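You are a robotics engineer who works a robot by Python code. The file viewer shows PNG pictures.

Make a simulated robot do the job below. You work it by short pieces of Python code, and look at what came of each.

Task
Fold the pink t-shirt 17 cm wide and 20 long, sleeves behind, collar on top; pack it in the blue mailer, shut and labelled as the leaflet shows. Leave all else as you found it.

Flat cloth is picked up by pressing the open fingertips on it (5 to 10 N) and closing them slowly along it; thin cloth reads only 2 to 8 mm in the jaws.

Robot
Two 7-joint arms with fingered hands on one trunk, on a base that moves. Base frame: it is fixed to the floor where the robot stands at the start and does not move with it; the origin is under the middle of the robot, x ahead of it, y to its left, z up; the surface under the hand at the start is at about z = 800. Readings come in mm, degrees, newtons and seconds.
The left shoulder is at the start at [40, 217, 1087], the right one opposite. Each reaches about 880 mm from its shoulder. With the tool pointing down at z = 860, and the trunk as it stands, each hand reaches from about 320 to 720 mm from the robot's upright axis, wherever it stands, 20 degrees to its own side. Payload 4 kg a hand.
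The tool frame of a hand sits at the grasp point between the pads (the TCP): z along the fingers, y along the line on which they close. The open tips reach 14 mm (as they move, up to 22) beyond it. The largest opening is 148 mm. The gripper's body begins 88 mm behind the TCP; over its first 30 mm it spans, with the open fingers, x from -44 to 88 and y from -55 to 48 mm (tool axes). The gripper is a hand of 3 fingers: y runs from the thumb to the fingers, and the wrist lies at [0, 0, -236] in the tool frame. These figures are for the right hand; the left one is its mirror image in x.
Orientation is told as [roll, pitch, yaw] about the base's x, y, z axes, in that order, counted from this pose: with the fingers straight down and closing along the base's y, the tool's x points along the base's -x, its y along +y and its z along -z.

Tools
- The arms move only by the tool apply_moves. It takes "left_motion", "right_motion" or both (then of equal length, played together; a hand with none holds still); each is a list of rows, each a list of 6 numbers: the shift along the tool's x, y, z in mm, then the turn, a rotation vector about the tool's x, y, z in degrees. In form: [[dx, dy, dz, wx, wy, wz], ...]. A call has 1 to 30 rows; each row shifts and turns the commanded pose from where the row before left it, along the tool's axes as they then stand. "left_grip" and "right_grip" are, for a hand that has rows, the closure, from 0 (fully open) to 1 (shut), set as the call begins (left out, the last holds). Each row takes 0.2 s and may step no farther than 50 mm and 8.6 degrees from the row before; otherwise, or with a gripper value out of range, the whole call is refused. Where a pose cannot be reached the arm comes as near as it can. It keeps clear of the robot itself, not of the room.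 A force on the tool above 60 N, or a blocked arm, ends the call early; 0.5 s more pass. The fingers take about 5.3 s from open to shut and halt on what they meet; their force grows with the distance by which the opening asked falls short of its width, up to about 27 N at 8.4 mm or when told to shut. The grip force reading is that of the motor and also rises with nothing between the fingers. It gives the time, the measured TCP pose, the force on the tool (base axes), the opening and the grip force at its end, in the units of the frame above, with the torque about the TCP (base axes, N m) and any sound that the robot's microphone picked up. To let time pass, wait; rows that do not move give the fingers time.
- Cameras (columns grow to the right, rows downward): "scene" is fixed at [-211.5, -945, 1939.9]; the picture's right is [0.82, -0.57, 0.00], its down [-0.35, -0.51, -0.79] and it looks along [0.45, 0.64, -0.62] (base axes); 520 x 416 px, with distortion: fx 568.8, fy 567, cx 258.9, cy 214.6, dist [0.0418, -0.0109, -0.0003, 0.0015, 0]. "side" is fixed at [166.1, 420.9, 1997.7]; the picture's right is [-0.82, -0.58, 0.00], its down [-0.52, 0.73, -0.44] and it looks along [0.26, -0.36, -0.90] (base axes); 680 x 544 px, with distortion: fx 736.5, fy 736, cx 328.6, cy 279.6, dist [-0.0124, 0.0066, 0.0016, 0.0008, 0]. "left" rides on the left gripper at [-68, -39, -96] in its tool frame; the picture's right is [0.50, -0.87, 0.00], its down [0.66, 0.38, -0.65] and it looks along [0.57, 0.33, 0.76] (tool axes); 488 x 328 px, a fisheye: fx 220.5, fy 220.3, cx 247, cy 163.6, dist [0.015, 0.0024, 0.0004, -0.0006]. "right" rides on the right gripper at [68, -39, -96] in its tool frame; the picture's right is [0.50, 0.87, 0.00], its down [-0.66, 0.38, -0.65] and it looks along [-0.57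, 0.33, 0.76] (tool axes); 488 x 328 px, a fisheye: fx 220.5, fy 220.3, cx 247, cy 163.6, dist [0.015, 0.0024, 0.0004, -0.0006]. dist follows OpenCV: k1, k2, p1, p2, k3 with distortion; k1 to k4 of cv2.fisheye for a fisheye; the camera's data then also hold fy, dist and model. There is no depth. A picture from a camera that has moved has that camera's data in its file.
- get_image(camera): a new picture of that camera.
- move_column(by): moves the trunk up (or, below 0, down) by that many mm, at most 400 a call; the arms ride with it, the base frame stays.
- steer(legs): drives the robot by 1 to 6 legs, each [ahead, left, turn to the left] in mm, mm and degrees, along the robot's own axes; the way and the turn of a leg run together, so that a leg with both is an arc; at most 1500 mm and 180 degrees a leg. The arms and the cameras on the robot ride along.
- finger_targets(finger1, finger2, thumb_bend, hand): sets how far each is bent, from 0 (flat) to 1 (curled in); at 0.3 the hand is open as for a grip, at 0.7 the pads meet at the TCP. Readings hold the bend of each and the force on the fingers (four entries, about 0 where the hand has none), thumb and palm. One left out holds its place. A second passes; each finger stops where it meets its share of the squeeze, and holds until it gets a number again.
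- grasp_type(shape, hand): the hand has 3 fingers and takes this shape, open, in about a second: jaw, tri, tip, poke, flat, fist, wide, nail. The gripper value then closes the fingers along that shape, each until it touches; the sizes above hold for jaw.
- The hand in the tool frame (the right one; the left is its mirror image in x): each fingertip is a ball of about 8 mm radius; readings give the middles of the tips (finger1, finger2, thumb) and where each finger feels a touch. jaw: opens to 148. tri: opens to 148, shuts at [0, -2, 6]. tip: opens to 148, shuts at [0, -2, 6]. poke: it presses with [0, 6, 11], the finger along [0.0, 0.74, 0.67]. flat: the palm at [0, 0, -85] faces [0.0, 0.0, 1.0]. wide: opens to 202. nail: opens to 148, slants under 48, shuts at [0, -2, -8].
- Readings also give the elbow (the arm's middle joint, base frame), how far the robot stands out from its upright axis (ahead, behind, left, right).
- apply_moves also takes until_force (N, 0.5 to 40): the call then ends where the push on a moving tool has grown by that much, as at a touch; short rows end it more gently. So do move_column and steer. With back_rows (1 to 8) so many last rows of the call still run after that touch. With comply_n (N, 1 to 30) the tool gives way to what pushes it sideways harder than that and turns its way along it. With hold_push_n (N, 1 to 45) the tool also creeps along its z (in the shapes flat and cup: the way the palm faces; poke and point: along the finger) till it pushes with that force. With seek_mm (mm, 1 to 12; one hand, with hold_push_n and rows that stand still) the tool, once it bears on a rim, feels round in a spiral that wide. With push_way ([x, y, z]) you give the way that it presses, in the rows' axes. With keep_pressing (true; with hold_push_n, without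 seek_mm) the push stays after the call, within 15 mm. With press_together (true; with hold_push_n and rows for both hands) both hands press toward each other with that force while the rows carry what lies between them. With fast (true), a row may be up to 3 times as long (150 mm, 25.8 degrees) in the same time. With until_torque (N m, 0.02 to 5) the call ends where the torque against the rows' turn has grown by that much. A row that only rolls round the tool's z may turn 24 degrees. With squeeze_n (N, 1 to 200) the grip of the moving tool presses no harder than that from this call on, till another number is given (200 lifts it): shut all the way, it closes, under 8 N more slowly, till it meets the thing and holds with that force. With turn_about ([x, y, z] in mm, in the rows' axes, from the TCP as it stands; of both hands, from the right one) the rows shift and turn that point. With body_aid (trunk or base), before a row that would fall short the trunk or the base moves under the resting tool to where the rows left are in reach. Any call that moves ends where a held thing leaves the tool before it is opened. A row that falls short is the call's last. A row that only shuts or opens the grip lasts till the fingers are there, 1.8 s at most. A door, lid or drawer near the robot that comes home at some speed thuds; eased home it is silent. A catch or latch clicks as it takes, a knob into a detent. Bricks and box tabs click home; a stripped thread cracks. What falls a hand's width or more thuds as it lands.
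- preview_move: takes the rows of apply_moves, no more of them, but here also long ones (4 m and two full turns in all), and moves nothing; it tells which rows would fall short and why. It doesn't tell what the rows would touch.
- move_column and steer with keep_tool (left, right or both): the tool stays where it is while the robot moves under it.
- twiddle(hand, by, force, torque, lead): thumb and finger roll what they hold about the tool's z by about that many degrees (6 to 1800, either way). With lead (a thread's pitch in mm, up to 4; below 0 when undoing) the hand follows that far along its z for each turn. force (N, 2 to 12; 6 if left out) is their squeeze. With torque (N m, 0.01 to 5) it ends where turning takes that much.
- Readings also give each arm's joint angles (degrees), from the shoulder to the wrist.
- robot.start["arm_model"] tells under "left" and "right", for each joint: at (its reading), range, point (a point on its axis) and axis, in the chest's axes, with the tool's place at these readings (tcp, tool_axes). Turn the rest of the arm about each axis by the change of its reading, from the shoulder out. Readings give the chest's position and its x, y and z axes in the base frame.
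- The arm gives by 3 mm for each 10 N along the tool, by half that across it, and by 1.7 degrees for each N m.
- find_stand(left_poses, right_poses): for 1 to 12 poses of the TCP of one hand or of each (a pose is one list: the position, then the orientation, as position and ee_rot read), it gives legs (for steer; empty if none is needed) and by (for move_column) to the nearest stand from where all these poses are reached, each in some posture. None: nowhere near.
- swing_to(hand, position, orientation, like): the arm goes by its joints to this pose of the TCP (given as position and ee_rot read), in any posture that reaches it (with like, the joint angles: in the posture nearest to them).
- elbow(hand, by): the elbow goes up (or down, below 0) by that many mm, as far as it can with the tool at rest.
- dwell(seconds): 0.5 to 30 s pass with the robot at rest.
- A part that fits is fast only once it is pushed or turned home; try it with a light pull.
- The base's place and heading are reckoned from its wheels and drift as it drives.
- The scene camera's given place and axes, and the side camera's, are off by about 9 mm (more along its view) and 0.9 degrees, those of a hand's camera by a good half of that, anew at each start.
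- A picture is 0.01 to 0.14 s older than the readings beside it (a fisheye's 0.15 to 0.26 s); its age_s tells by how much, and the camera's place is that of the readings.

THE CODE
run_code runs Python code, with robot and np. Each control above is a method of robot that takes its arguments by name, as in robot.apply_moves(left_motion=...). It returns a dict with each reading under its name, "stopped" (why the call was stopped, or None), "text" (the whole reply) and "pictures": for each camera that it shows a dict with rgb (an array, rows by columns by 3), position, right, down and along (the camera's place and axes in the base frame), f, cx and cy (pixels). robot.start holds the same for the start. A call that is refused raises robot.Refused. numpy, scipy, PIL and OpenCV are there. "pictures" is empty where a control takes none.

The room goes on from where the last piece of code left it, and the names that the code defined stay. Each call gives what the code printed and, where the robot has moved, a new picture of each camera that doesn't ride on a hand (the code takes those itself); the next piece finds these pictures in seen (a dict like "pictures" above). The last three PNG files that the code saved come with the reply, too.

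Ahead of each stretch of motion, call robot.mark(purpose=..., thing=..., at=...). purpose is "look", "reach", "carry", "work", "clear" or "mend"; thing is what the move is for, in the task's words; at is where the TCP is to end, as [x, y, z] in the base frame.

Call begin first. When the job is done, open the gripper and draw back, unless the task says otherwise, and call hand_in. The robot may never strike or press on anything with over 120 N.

Request:
begin()

```text
The code runs in /workdir/runs/start0.
t: 0.0
left_position: [574.9, 297.9, 958.4]
left_ee_rot: [0.0, 0.1, -0.1]
left_ft_force: [0.0, 0.0, 0.0]
left_torque: [0.0, 0.0, 0.0]
left_finger_gap: 148.0
left_grasp_force: 0.0
left_shape: jaw
left_bend: [0.3, 0.3, 0.3]
left_finger forces: [0.0, 0.0, 0.0, 0.0, 0.1, 0.0]
left_fingertips: [[-70.8, 40.8, 5.9], [71.0, 41.0, 6.3], [0.2, -81.8, 6.2]]
left_joint angles: [108.0, 40.3, -101.5, 75.8, -114.8, 114.4, -93.5]
left_elbow: [325.0, 430.0, 1173.0]
right_position: [419.0, -169.0, 994.3]
right_ee_rot: [0.0, 0.1, 0.0]
right_ft_force: [0.0, 0.0, 0.0]
right_torque: [0.0, 0.0, 0.0]
right_finger_gap: 148.0
right_grasp_force: 0.1
right_shape: jaw
right_bend: [0.3, 0.3, 0.3]
right_finger forces: [0.2, 0.0, 0.0, 0.1, 0.1, 0.1]
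right_fingertips: [[71.2, 41.5, 6.1], [-70.5, 40.6, 5.6], [-0.4, -82.2, 5.5]]
right_joint angles: [101.2, 39.3, -76.2, 114.8, -121.7, 132.5, 120.2]
right_elbow: [334.0, -425.0, 1153.0]
trunk travel left (down, up): [-257.0, 249.0]
robot x, y, heading: [-1.8, -1.7, -0.2]
stands out: [670.0, 280.0, 500.0, 500.0]
chest position: [5.2, 0.3, 1086.4]
chest axes: [[1.0, 0.0, -0.0047], [0.0, 1.0, -0.0003], [0.0047, 0.0003, 1.0]]
at 0 s; pictures: scene, side
```

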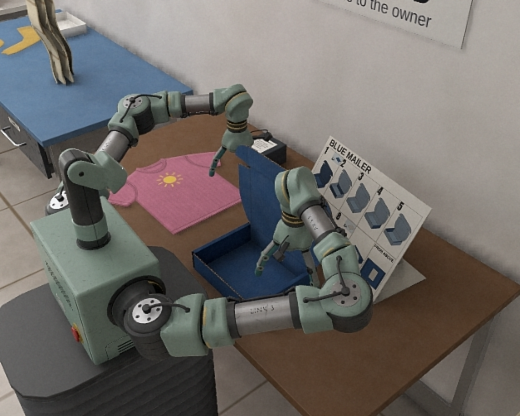

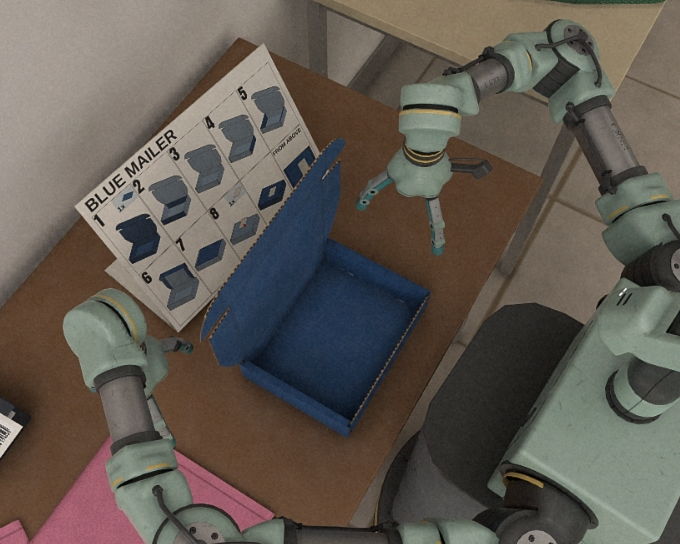

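```python
import cv2, os
from PIL import Image
print(robot.start.keys())
def save(p, name, s=2):
    im=Image.fromarray(p['rgb'] if isinstance(p,dict) else p)
    im=im.resize((int(im.width*s),int(im.height*s)),Image.LANCZOS); im.save(name)
P={}
for c in ['left','right','scene','side']:
    r=robot.get_image(camera=c)
    P[c]=r['pictures'][c]
    print({k:v for k,v in P[c].items() if k!='rgb'})
save(P['left'],'l.png',2.5);save(P['right'],'r.png',2.5);save(P['side'],'s.png',2.5)
print(robot.start['arm_model'])
```

```text
dict_keys(['stopped', 'text', 't', 'left_position', 'left_ee_rot', 'left_ft_force', 'left_torque', 'left_finger_gap', 'left_grasp_force', 'left_shape', 'left_bend', 'left_finger forces', 'left_fingertips', 'left_joint angles', 'left_elbow', 'right_position', 'right_ee_rot', 'right_ft_force', 'right_torque', 'right_finger_gap', 'right_grasp_force', 'right_shape', 'right_bend', 'right_finger forces', 'right_fingertips', 'right_joint angles', 'right_elbow', 'trunk travel left (down, up)', 'robot x, y, heading', 'stands out', 'chest position', 'chest axes', 'pictures', 'arm_model'])
{'position': array([ 643.6,  259.6, 1053.7]), 'right': array([-0.5017, -0.8651,  0.0015]), 'down': array([-0.6543,  0.3805,  0.6536]), 'along': array([-0.5659,  0.3269, -0.7568]), 'f': 220.5, 'cx': 247.0, 'cy': 163.6, 'fy': 220.3, 'dist': array([ 0.015 ,  0.0024,  0.0004, -0.0006]), 'model': 'fisheye', 'age_s': 0.234}
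{'position': array([ 351.3, -209. , 1090.7]), 'right': array([-5.006e-01,  8.657e-01,  5.000e-04]), 'down': array([0.6559, 0.3789, 0.6528]), 'along': array([ 0.5649,  0.3272, -0.7575]), 'f': 220.5, 'cx': 247.0, 'cy': 163.6, 'fy': 220.3, 'dist': array([ 0.015 ,  0.0024,  0.0004, -0.0006]), 'model': 'fisheye', 'age_s': 0.195}
{'position': array([-211.5, -945. , 1939.9]), 'right': array([ 0.8195, -0.5731,  0.    ]), 'down': array([-0.355 , -0.5076, -0.7851]), 'along': array([ 0.45  ,  0.6434, -0.6194]), 'f': 568.8, 'cx': 258.9, 'cy': 214.6, 'fy': 567.0, 'dist': array([ 0.0418, -0.0109, -0.0003,  0.0015,  0.    ]), 'model': 'radial', 'age_s': 0.027}
{'position': array([ 166.1,  420.9, 1997.7]), 'right': array([-0.8154, -0.5789,  0.    ]), 'down': array([-0.5194,  0.7316, -0.4415]), 'along': array([ 0.2556, -0.36  , -0.8973]), 'f': 736.5, 'cx': 328.6, 'cy': 279.6, 'fy': 736.0, 'dist': array([-0.0124,  0.0066,  0.0016,  0.0008,  0.    ]), 'model': 'radial', 'age_s': 0.021}
{'left': {'at': [107.98, 40.33, -101.52, 75.8, -114.8, 114.43, -93.45], 'range': [[-66.0, 170.0], [-23.0, 147.0], [-147.0, 147.0], [2.0, 144.0], [-164.0, 164.0], [-164.0, 164.0], [-172.0, 172.0]], 'point': [[34.8, 146.1, 1.0], [34.8, 216.2, 1.1], [114.2, 287.1, 27.2], [319.3, 430.1, 88.6], [408.5, 404.2, 101.5], [563.8, 297.4, 114.1], [564.3, 297.4, 59.1]], 'axis': [[0.0, -1.0, -0.0003], [-0.3132, -0.0003, 0.9497], [-0.724, -0.6471, -0.239], [0.1841, 0.1526, -0.971], [-0.822, 0.5655, -0.067], [-0.0544, 0.8646, 0.4996], [-0.0085, 0.0002, 1.0]], 'slides': [False, False, False, False, False, False, False], 'tcp': [565.8, 297.4, -121.6], 'tool_axes': [[-1.0, 0.0023, -0.0085], [0.0023, 1.0, -0.0001], [0.0085, -0.0002, -1.0]]}, 'right': {'at': [101.18, 39.25, -76.2, 114.84, -121.71, 132.5, 120.19], 'range': [[-66.0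, 170.0], [-23.0, 147.0], [-147.0, 147.0], [2.0, 144.0], [-164.0, 164.0], [-164.0, 164.0], [-172.0, 172.0]], 'point': [[34.8, -146.7, 0.9], [34.8, -216.9, 0.9], [118.0, -286.2, 17.7], [328.7, -425.4, 67.7], [372.9, -348.9, 99.4], [407.7, -169.8, 148.2], [408.2, -169.7, 93.2]], 'axis': [[0.0, -1.0, -0.0003], [0.1985, 0.0003, -0.9801], [0.759, -0.6328, 0.1535], [-0.3407, -0.185, 0.9218], [0.1847, 0.9482, 0.2585], [-0.4316, 0.7488, -0.5031], [0.0079, 0.0007, -1.0]], 'slides': [False, False, False, False, False, False, False], 'tcp': [409.6, -169.6, -87.5], 'tool_axes': [[-1.0, -0.0003, -0.0079], [-0.0003, 1.0, 0.0007], [0.0079, 0.0007, -1.0]]}}
at 0 s; pictures: l.png, r.png, s.png
```

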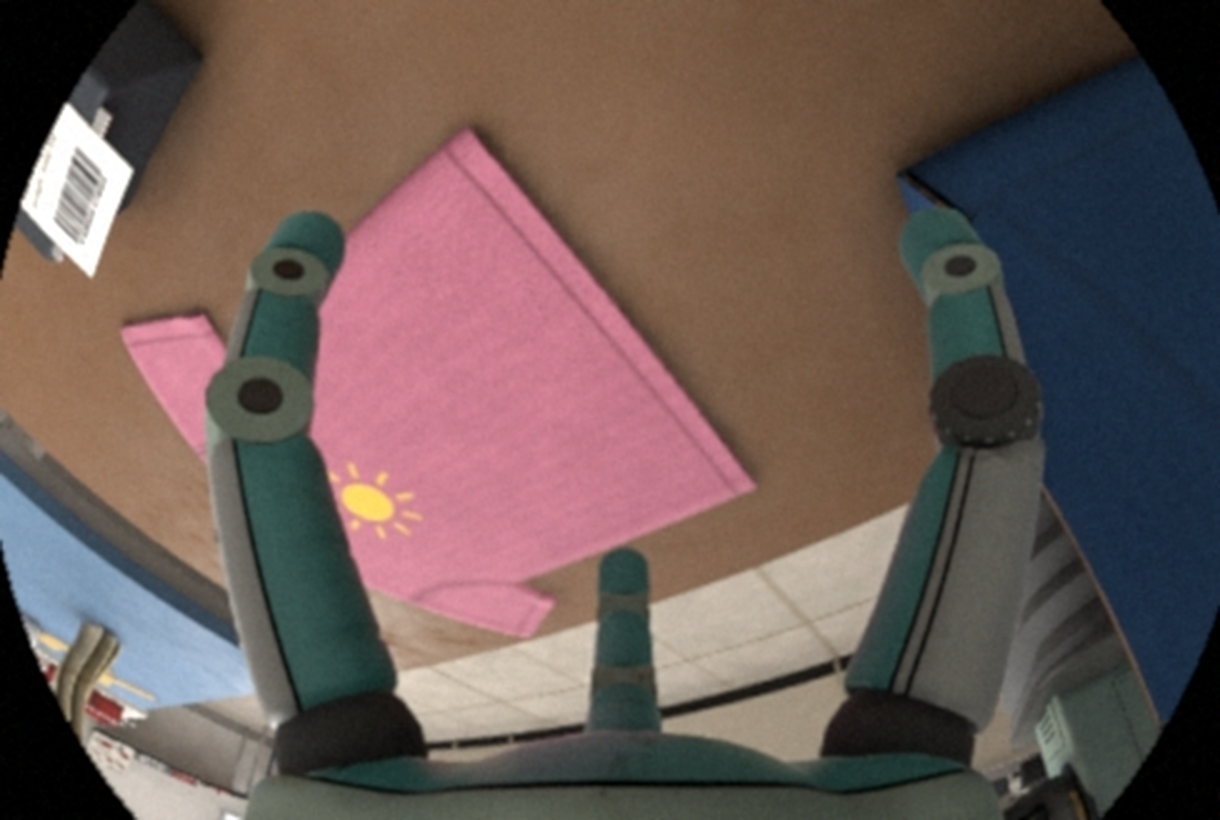

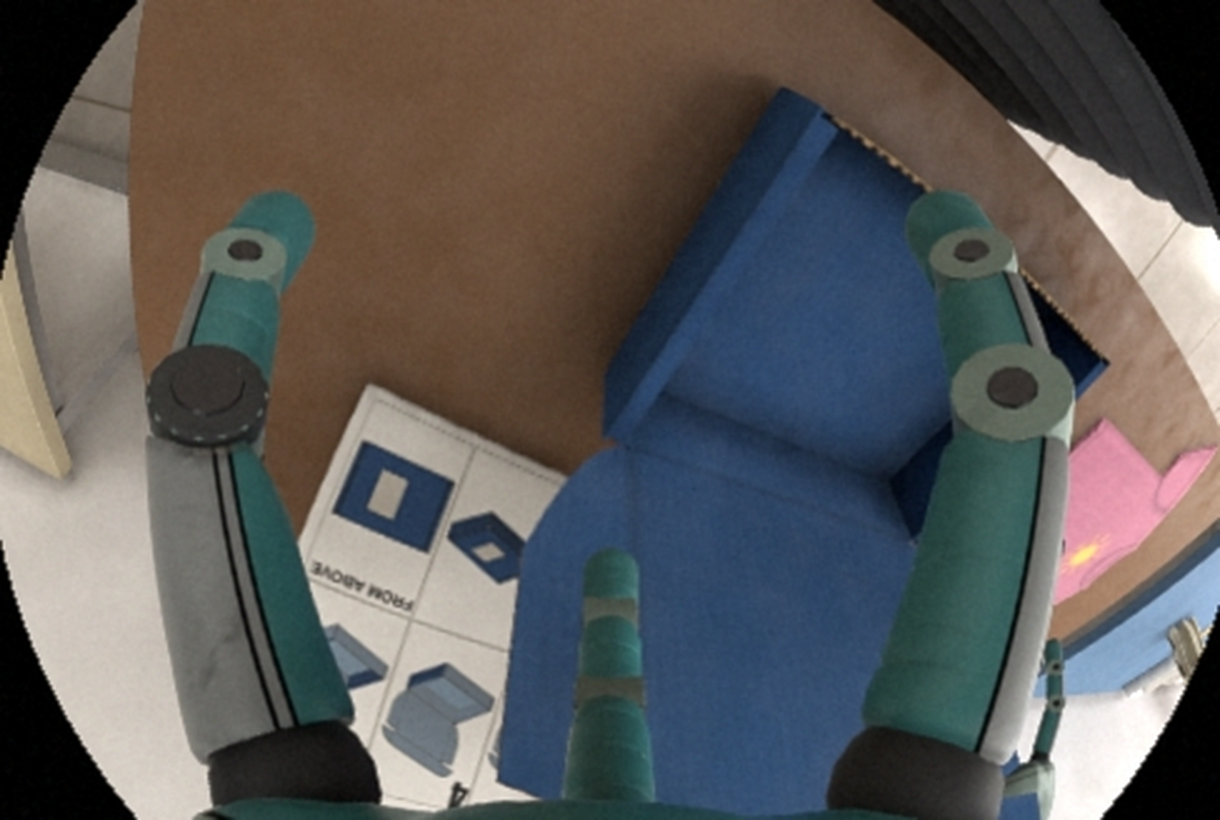

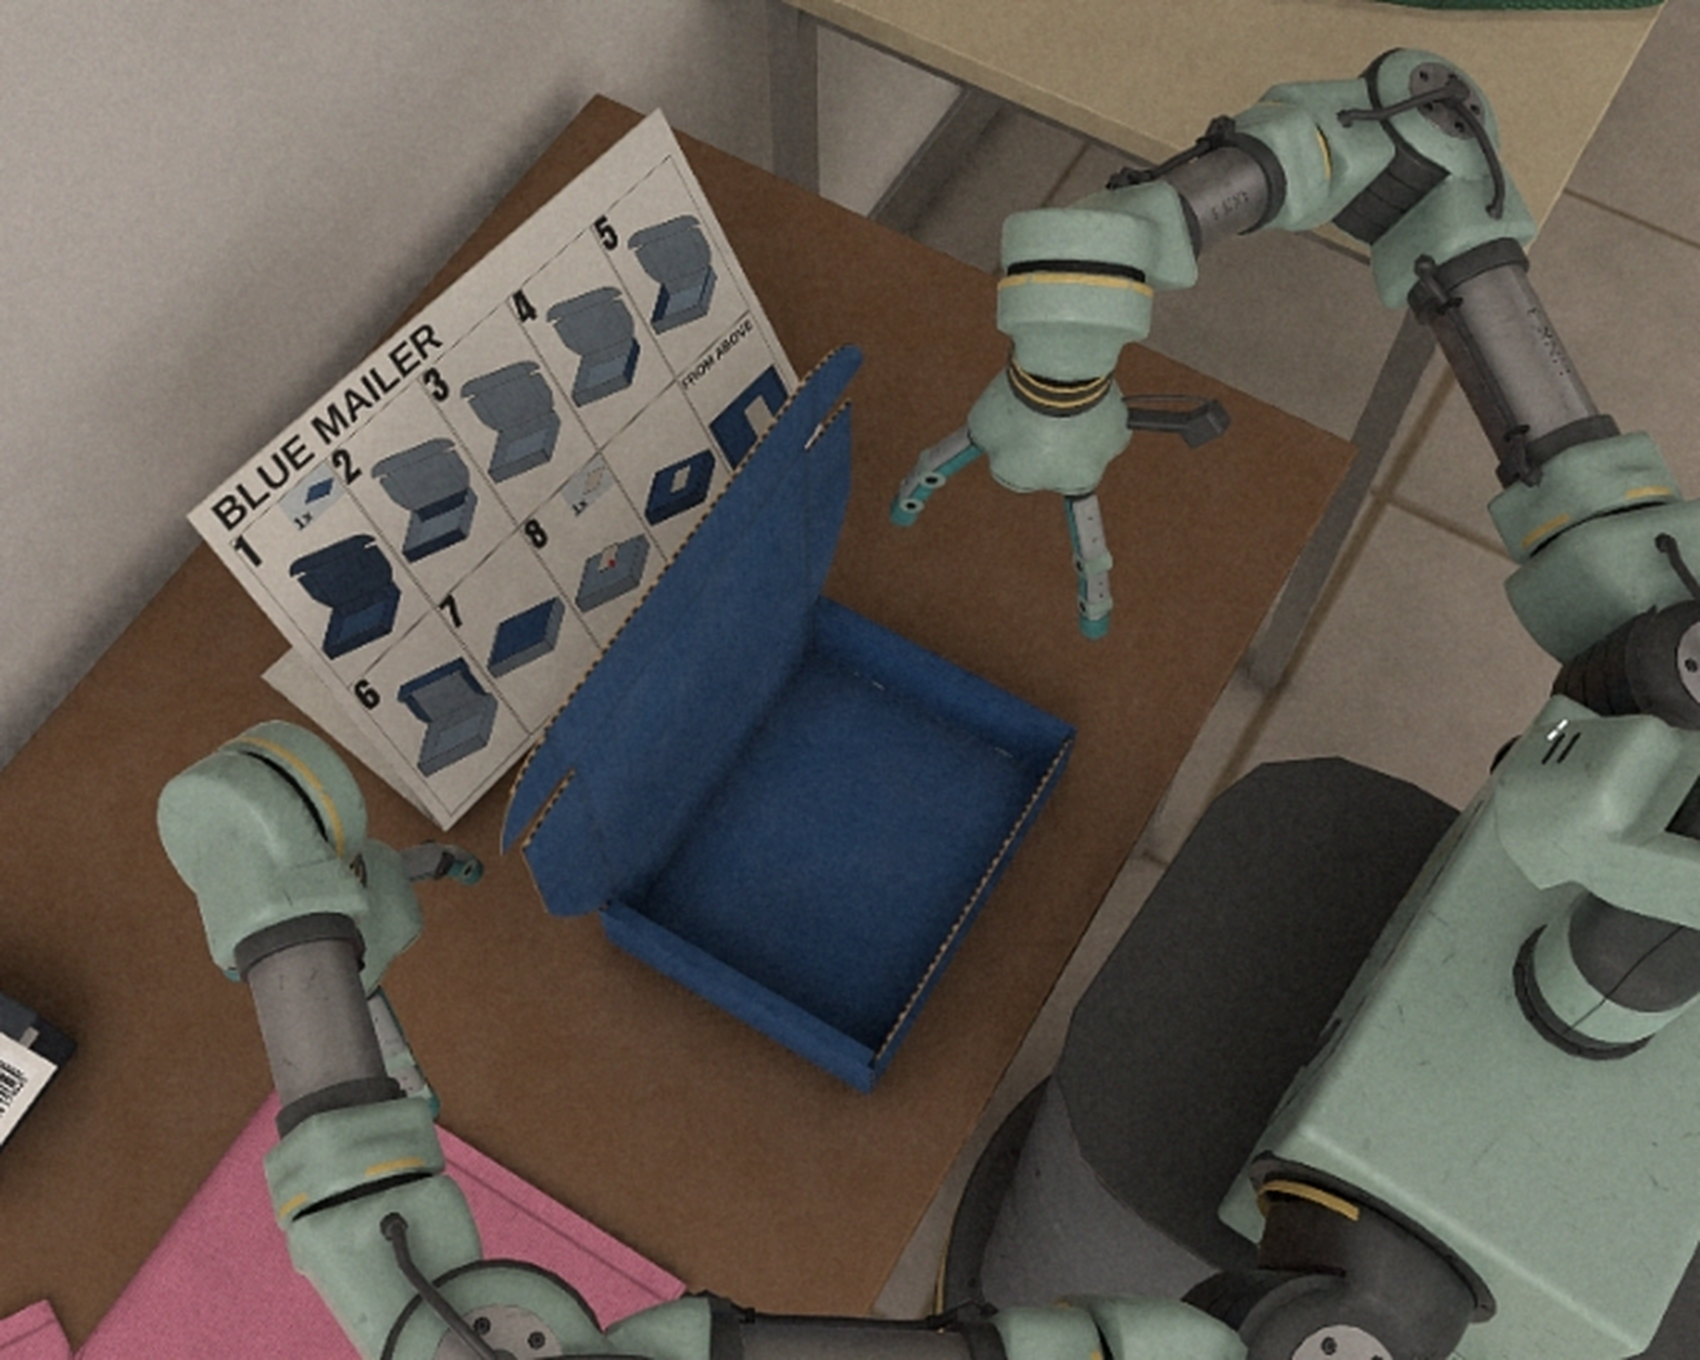

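```python
def grab(c,n=6):
    ims=[]
    for i in range(n):
        p=robot.get_image(camera=c)['pictures'][c]; ims.append(p['rgb'].astype(np.float32))
    p=dict(p); p['rgb']=np.clip(np.mean(ims,0),0,255).astype(np.uint8); p['rgbf']=np.mean(ims,0)
    return p
def proj(p,X):
    X=np.atleast_2d(np.array(X,float)); d=X-np.array(p['position'])
    x=d@np.array(p['right']);y=d@np.array(p['down']);z=d@np.array(p['along']);k=p['dist']
    if p['model']=='fisheye':
        r=np.hypot(x,y);th=np.arctan2(r,z);td=th*(1+k[0]*th**2+k[1]*th**4+k[2]*th**6+k[3]*th**8)
        s=td/np.maximum(r,1e-9);u=x*s;v=y*s
    else:
        a=x/z;b=y/z;r2=a*a+b*b;f=1+k[0]*r2+k[1]*r2**2+k[4]*r2**3
        u=a*f+2*k[2]*a*b+k[3]*(r2+2*a*a);v=b*f+k[2]*(r2+2*b*b)+2*k[3]*a*b
    return np.stack([u*p['f']+p['cx'],v*p['fy']+p['cy']],-1)
def ray(p,u,v):
    k=p['dist'];a=(u-p['cx'])/p['f'];b=(v-p['cy'])/p['fy']
    if p['model']=='fisheye':
        td=np.hypot(a,b);th=td
        for i in range(20): th=td/(1+k[0]*th**2+k[1]*th**4+k[2]*th**6+k[3]*th**8)
        d=np.array([a/td*np.sin(th),b/td*np.sin(th),np.cos(th)])
    else:
        K=np.array([[p['f'],0,p['cx']],[0,p['fy'],p['cy']],[0,0,1]])
        q=cv2.undistortPoints(np.array([[[u,v]]],float),K,np.array(k,float))[0,0];d=np.array([q[0],q[1],1])
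    D=d[0]*np.array(p['right'])+d[1]*np.array(p['down'])+d[2]*np.array(p['along'])
    return D/np.linalg.norm(D)
def onz(p,u,v,z=800):
    D=ray(p,u,v);o=np.array(p['position']);return o+D*(z-o[2])/D[2]
def tri(obs):
    A=np.zeros((3,3));b=np.zeros(3)
    for p,u,v in obs:
        D=ray(p,u,v);M=np.eye(3)-np.outer(D,D);A+=M;b+=M@np.array(p['position'])
    X=np.linalg.solve(A,b)
    return X,[round(float(np.linalg.norm(np.cross(X-p['position'],ray(p,u,v)))),1) for p,u,v in obs]
def crop(p,box,name,s=4,gain=1.0,gamma=1.0,grid=20):
    x0,y0,x1,y1=box
    a=(p['rgbf'] if 'rgbf' in p else p['rgb'].astype(np.float32))[y0:y1,x0:x1]
    a=np.clip(255*(np.clip(a*gain/255,0,1))**gamma,0,255).astype(np.uint8)
    a=cv2.resize(a,None,fx=s,fy=s,interpolation=cv2.INTER_CUBIC)
    if grid:
        for x in range((x0//grid+1)*grid,x1,grid):
            X=int((x-x0+.5)*s);cv2.line(a,(X,0),(X,8),(255,255,0),1);cv2.putText(a,str(x),(X-12,20),0,.4,(255,255,0),1)
        for y in range((y0//grid+1)*grid,y1,grid):
            Y=int((y-y0+.5)*s);cv2.line(a,(0,Y),(8,Y),(255,255,0),1);cv2.putText(a,str(y),(10,Y+4),0,.4,(255,255,0),1)
    Image.fromarray(a).save(name)
def ortho(p,xr,yr,z=800,s=2,name=None,gain=1,grid=50,gamma=1):
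    # up=+x, left=+y
    xs=np.arange(xr[1],xr[0],-1/s);ys=np.arange(yr[1],yr[0],-1/s)
    Y,X=np.meshgrid(ys,xs);W=np.stack([X,Y,np.full_like(X,z)],-1).reshape(-1,3)
    uv=proj(p,W).reshape(X.shape+(2,)).astype(np.float32)
    src=p['rgbf'] if 'rgbf' in p else p['rgb'].astype(np.float32)
    a=cv2.remap(src.astype(np.float32),uv[...,0],uv[...,1],cv2.INTER_CUBIC)
    a=np.clip(255*np.clip(a*gain/255,0,1)**gamma,0,255).astype(np.uint8)
    if grid:
        o=a.copy()
        for x in range(int(np.ceil(xr[0]/grid)*grid),int(xr[1]),grid):
            r=int((xr[1]-x)*s);cv2.line(o,(0,r),(o.shape[1],r),(255,255,255),1)
        for y in range(int(np.ceil(yr[0]/grid)*grid),int(yr[1]),grid):
            c=int((yr[1]-y)*s);cv2.line(o,(c,0),(c,o.shape[0]),(255,255,255),1)
        a=cv2.addWeighted(a,.75,o,.25,0)
        for x in range(int(np.ceil(xr[0]/grid)*grid),int(xr[1]),grid):
            cv2.putText(a,str(x),(2,int((xr[1]-x)*s)-2),0,.45,(255,255,0),1)
        for y in range(int(np.ceil(yr[0]/grid)*grid),int(yr[1]),grid):
            cv2.putText(a,str(y),(int((yr[1]-y)*s)+2,12),0,.45,(255,255,0),1)
    if name: Image.fromarray(a).save(name)
    return a
P0={c:grab(c,10) for c in ['left','right','scene','side']}
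crop(P0['side'],(60,30,340,340),'a.png',5,1.3)
crop(P0['scene'],(80,90,450,330),'b.png',4,1.2)
ortho(P0['scene'],(200,950),(-400,900),800,1.2,'c.png')
```

```text
at 0 s; pictures: a.png, b.png, c.png
```

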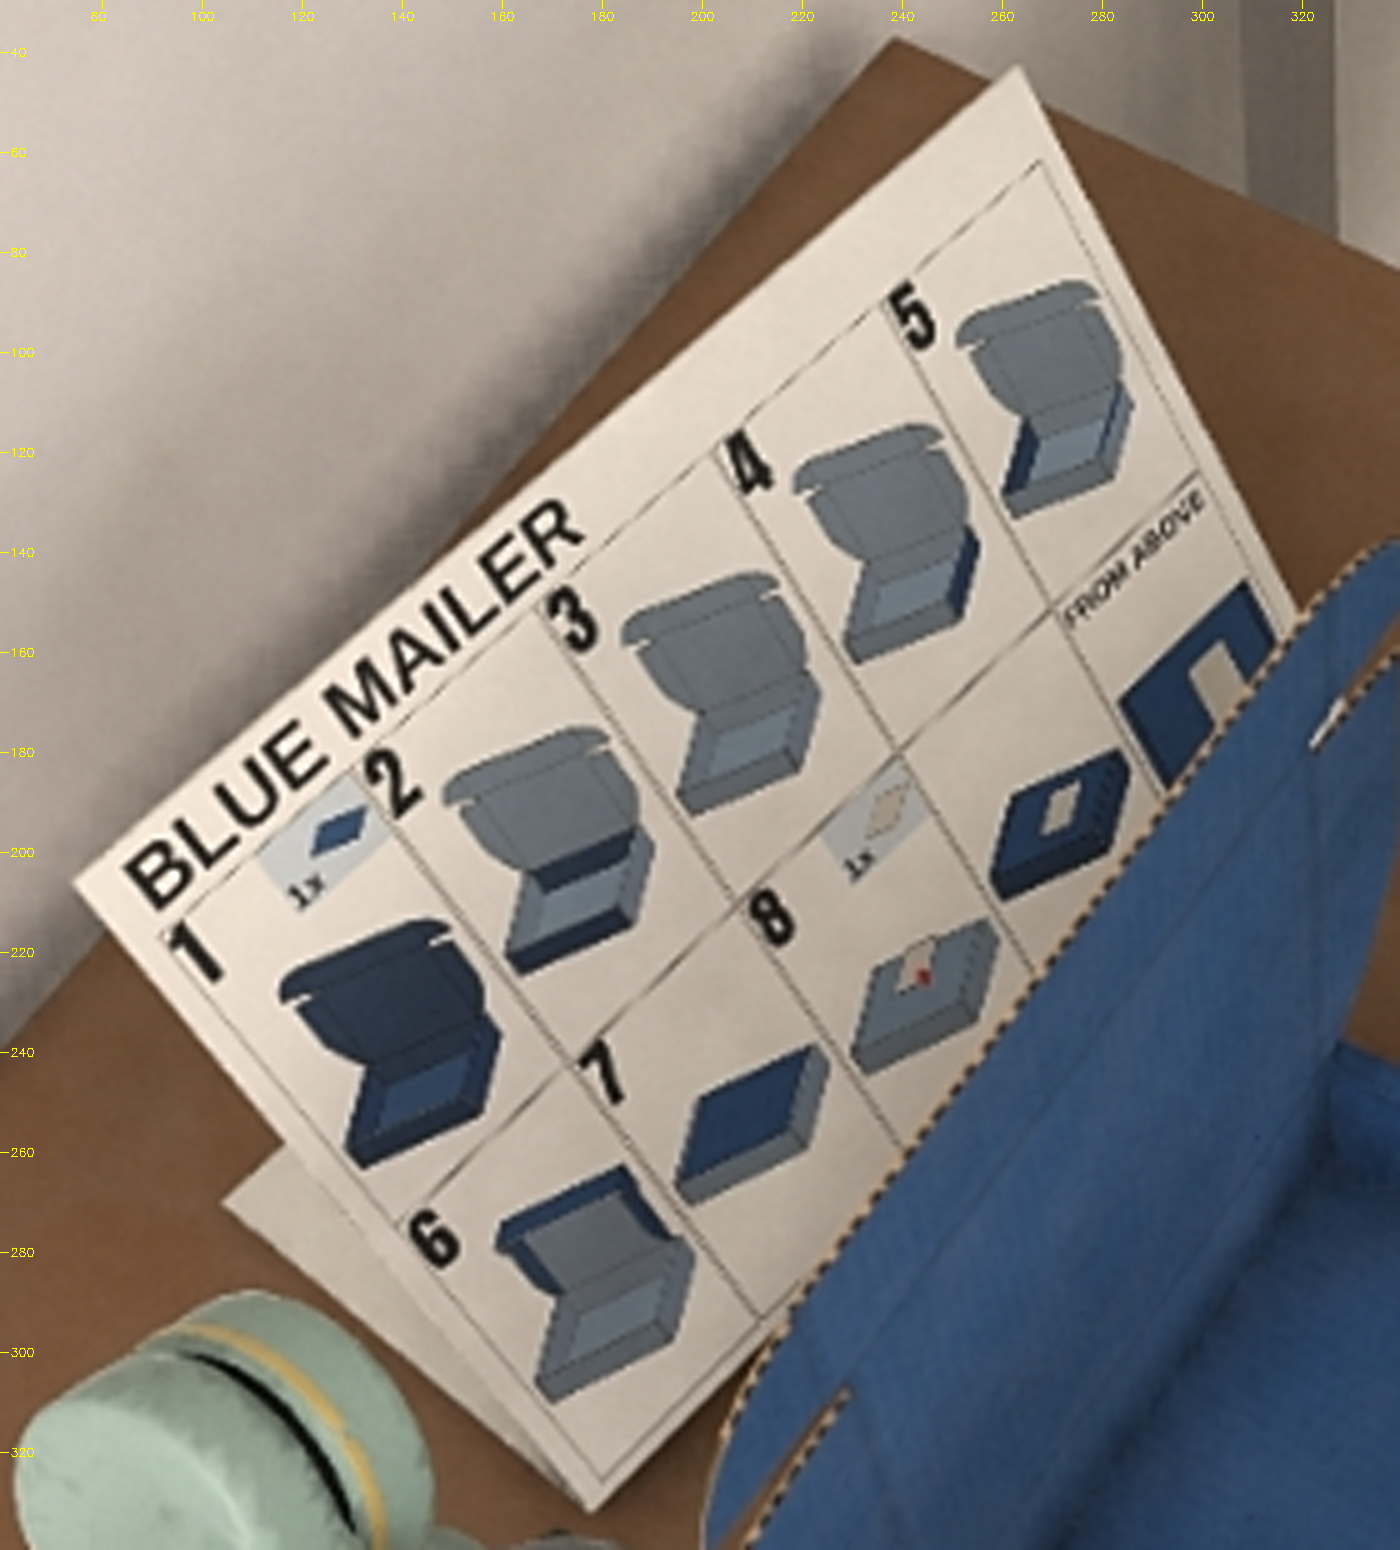

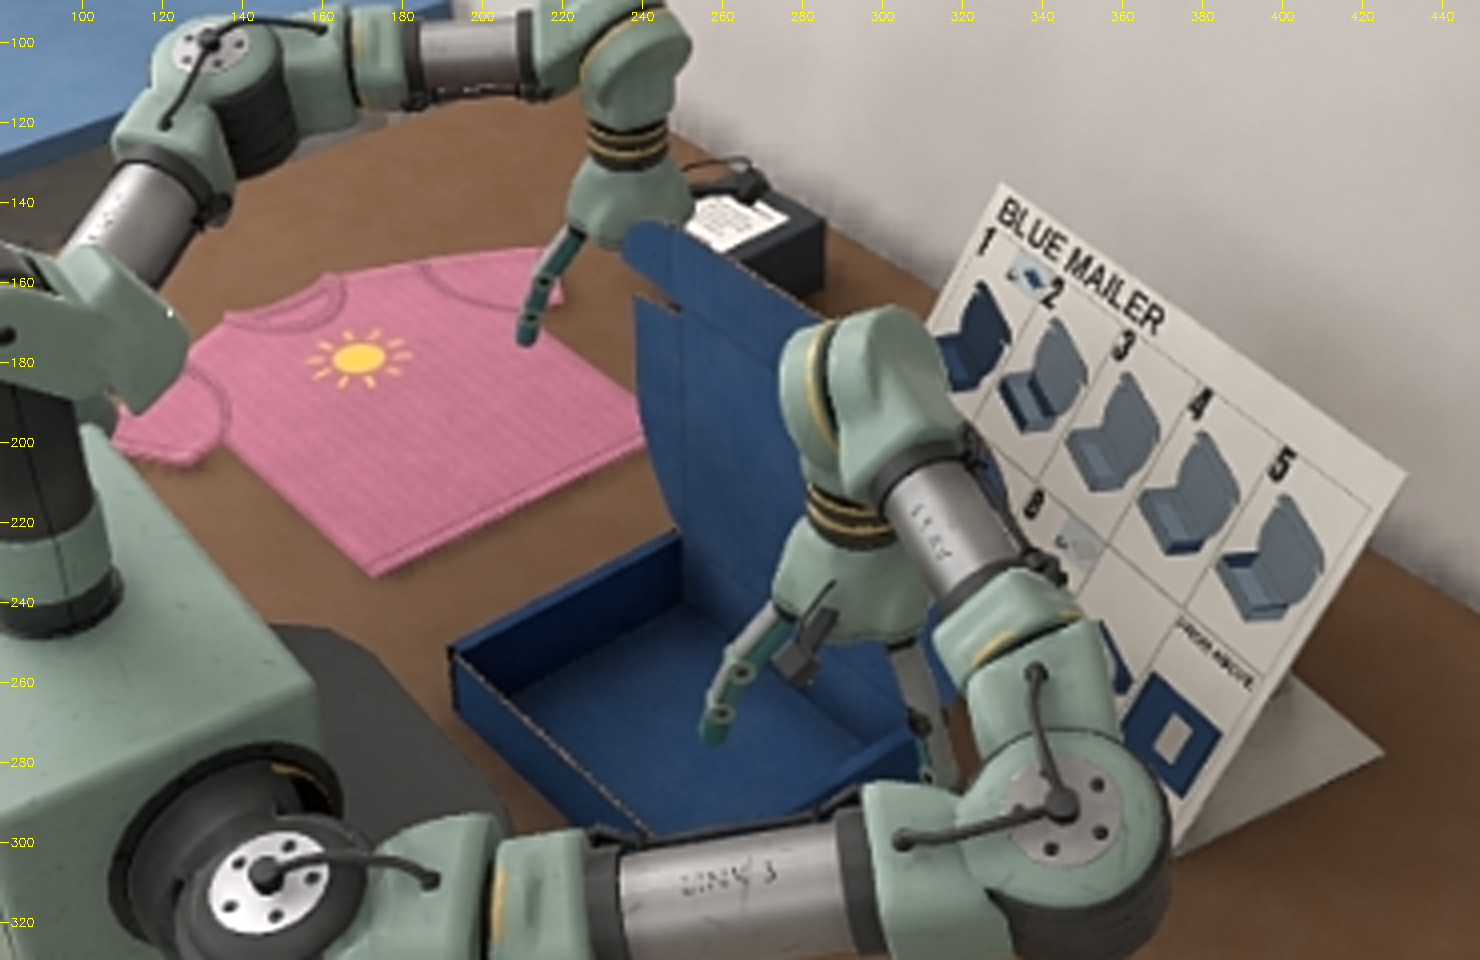

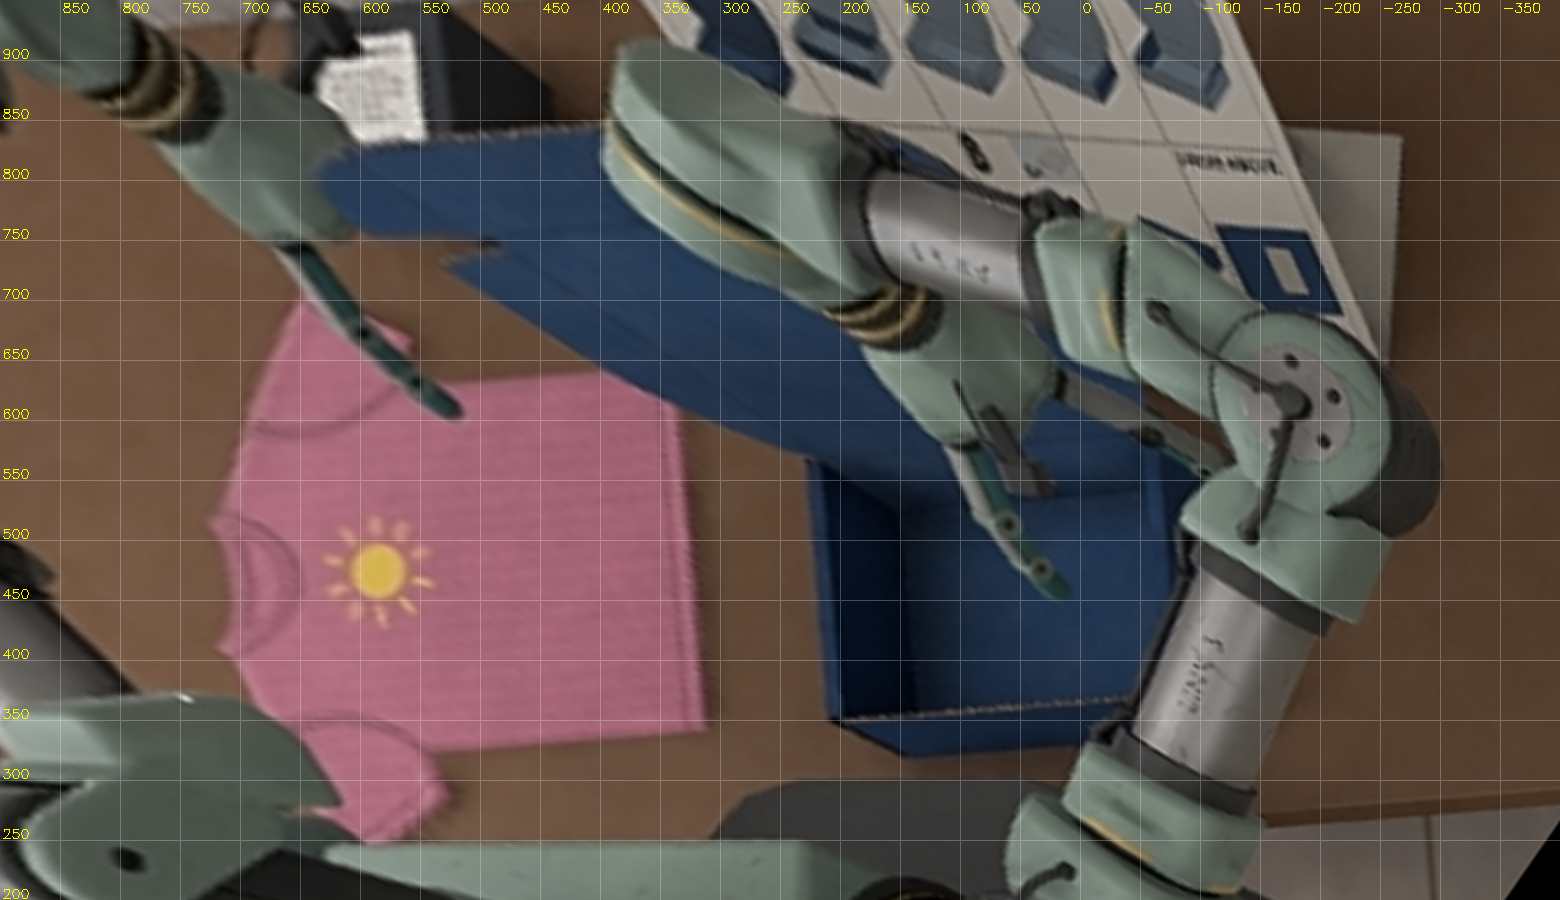

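```python
p=P0['side']
src=np.float32([[60+75/5,30+882/5],[60+1018/5,30+66/5],[60+592/5,30+1511/5]])
# leaflet bottom-right is hidden; triangulate
a=np.float32([[75,206.4],[263.6,43.2],[178.4,332.2]])
X1=tri([(p,74.5,206),(P0['scene'],329.6,134.5)]);X2=tri([(p,263.2,42.6),(P0['scene'],431.5,207.8)])
print(X1,X2)
X3=onz(p,178,331.7,801);print(X3)
X1=X1[0];X2=X2[0]
u=(X2-X1);v=X3-X1
W,H=int(np.linalg.norm(u)*3.5),int(np.linalg.norm(v)*3.5)
uu,vv=np.meshgrid(np.linspace(0,1,W),np.linspace(0,1,H))
pts=X1+uu[...,None]*u+vv[...,None]*v
for nm,pp in [('a.png',p),('b.png',P0['right'])]:
    uv=proj(pp,pts.reshape(-1,3)).reshape(H,W,2).astype(np.float32)
    Image.fromarray(np.clip(cv2.remap(pp['rgbf'],uv[...,0],uv[...,1],cv2.INTER_CUBIC)*1.3,0,255).astype(np.uint8)).save(nm)
ortho(P0['left'],(150,950),(100,900),800,1.6,'c.png')
```

```text
(array([ 818.87497272,  163.09051231, 1062.40728639]), [5.1, 5.1]) (array([ 789.7528582 , -260.19026026, 1060.68429609]), [6.8, 6.8])
[663.2180627  176.34173471 801.        ]
at 0 s; pictures: a.png, b.png, c.png
```

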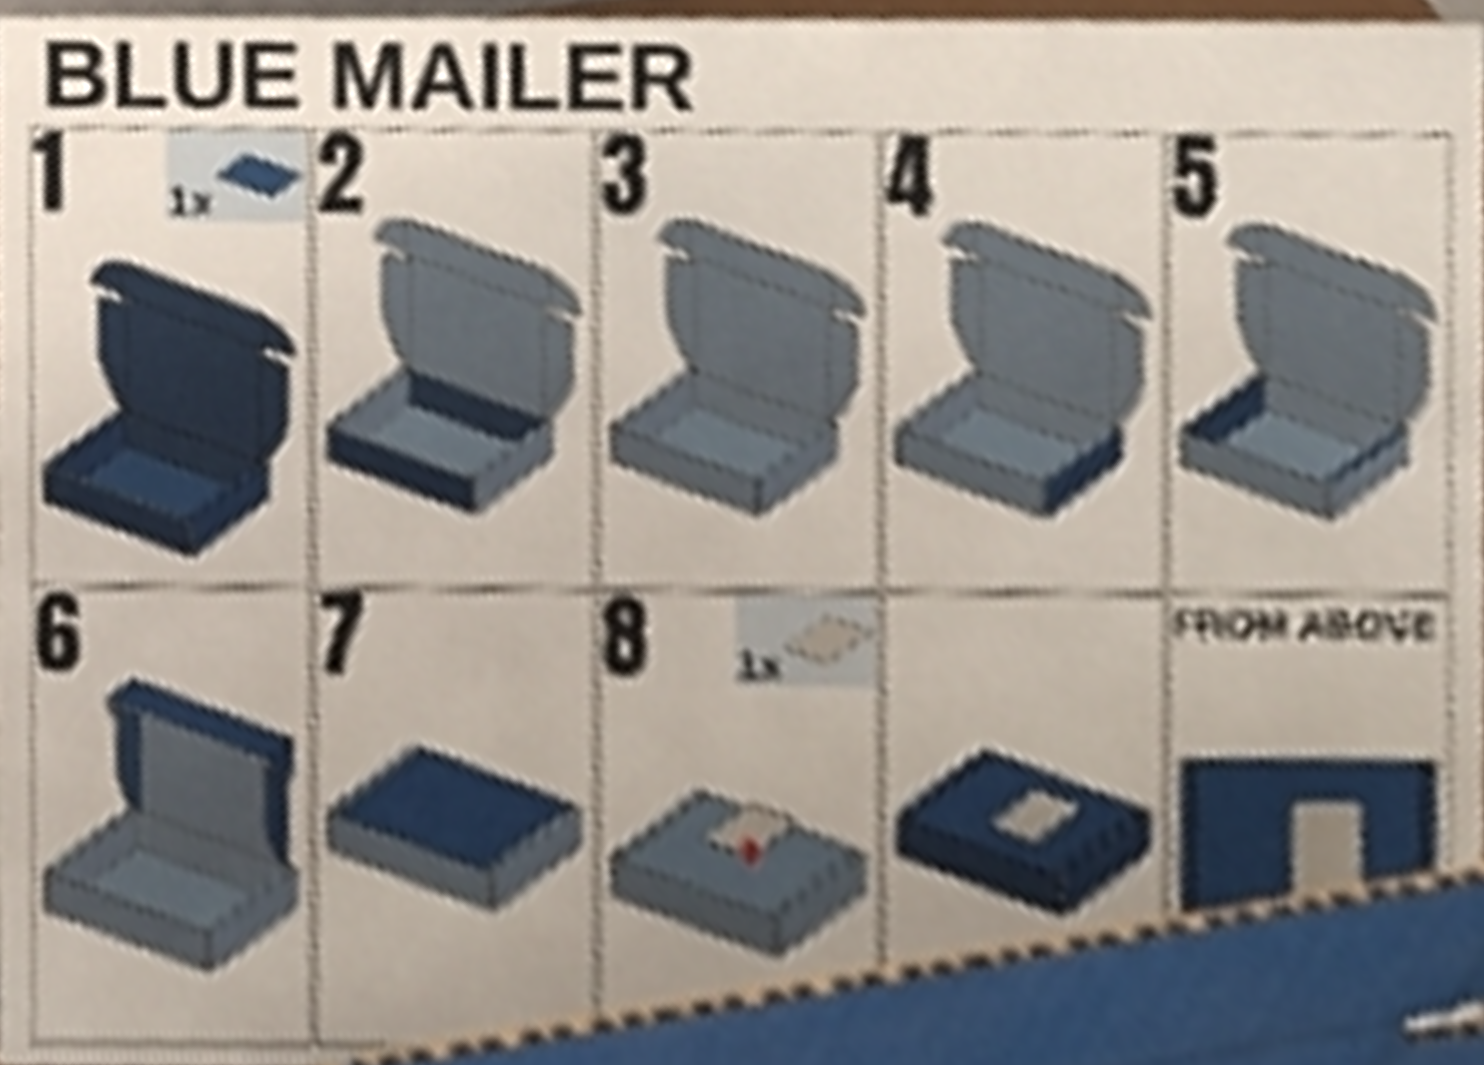

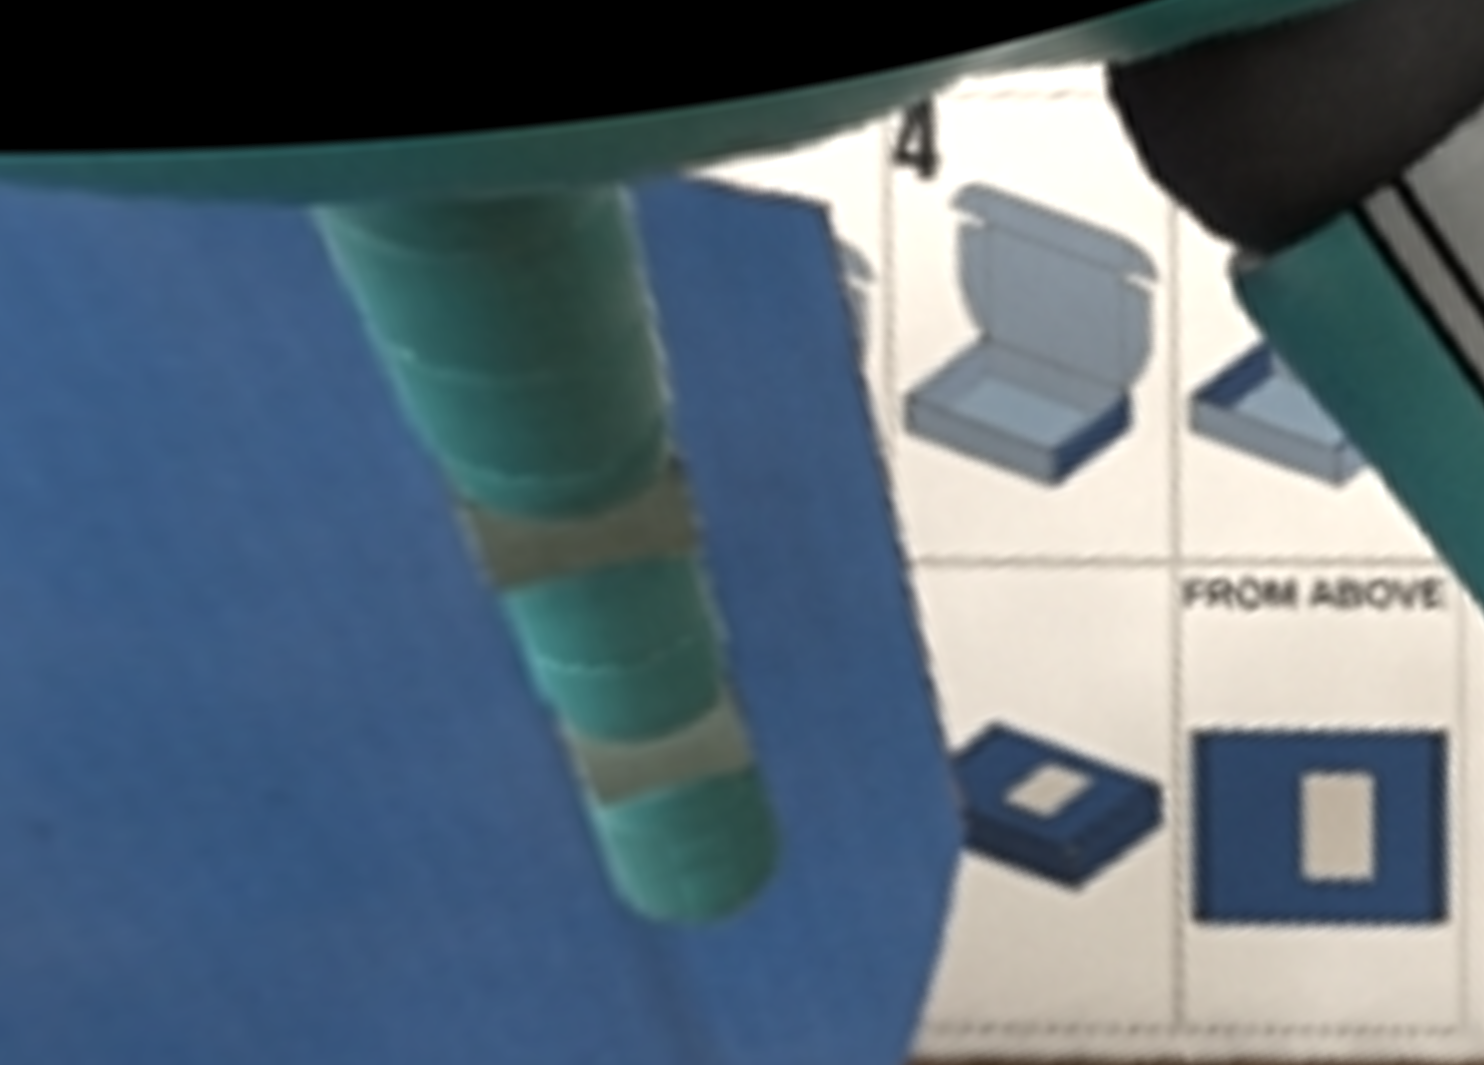

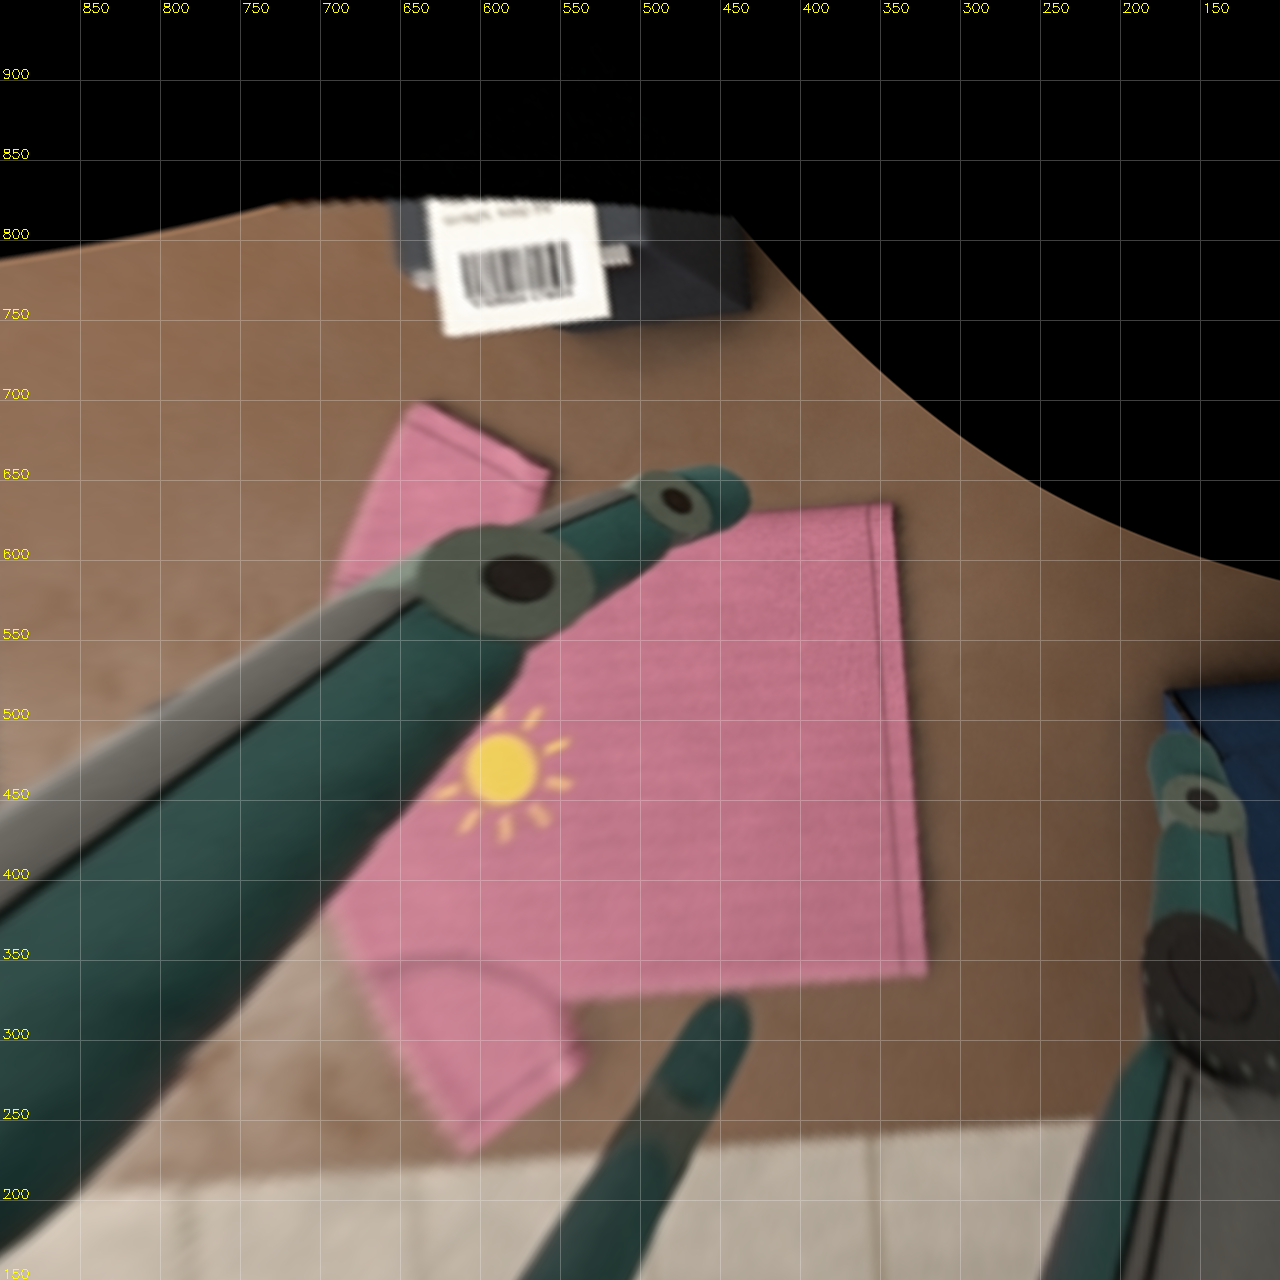

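```python
from scipy.spatial.transform import Rotation as Rot, Slerp
R0=np.diag([-1.,1,-1])
def Rm(rpy): return Rot.from_euler('xyz',rpy,degrees=True).as_matrix()@R0
def rpy(R): return Rot.from_matrix(R@R0.T).as_euler('xyz',degrees=True)
S=robot.start
def pose(h,s=None):
    s=s or S
    return np.array(s[h+'_position'],float),Rm(s[h+'_ee_rot'])
def mark_pts(p,pts,col=(255,0,0)):
    q=dict(p);a=p['rgbf'].copy()
    return proj(p,pts)
def crop2(p,box,name,s=4,pts=None,lines=None,gain=1.0,gamma=1.0,grid=20):
    crop(p,box,name,s,gain,gamma,grid)
    a=np.array(Image.open(name)).copy()
    f=lambda uv:(int(round((uv[0]-box[0]+.5)*s-.5)),int(round((uv[1]-box[1]+.5)*s-.5)))
    if pts is not None:
        for uv in proj(p,pts): cv2.circle(a,f(uv),3,(255,0,0),-1)
    if lines is not None:
        for L in lines:
            L=np.array(L,float)
            for i in range(len(L)-1):
                uv=proj(p,np.linspace(L[i],L[i+1],12))
                for j in range(11): cv2.line(a,f(uv[j]),f(uv[j+1]),(255,60,60),1,cv2.LINE_AA)
    Image.fromarray(a).save(name)
tips=[]
for h in ['left','right']:
    t,R=pose(h); tips+= [t+R@np.array(x) for x in S[h+'_fingertips']]
crop2(P0['side'],(170,120,470,460),'a.png',4.5,pts=tips,gain=1.6,gamma=.8)
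crop2(P0['right'],(180,10,488,328),'b.png',4.5,pts=tips,gain=1.2,gamma=.8)
crop2(P0['left'],(0,0,488,328),'c.png',3,pts=tips,gain=1.2,gamma=.8)
```

```text
at 0 s; pictures: a.png, b.png, c.png
```

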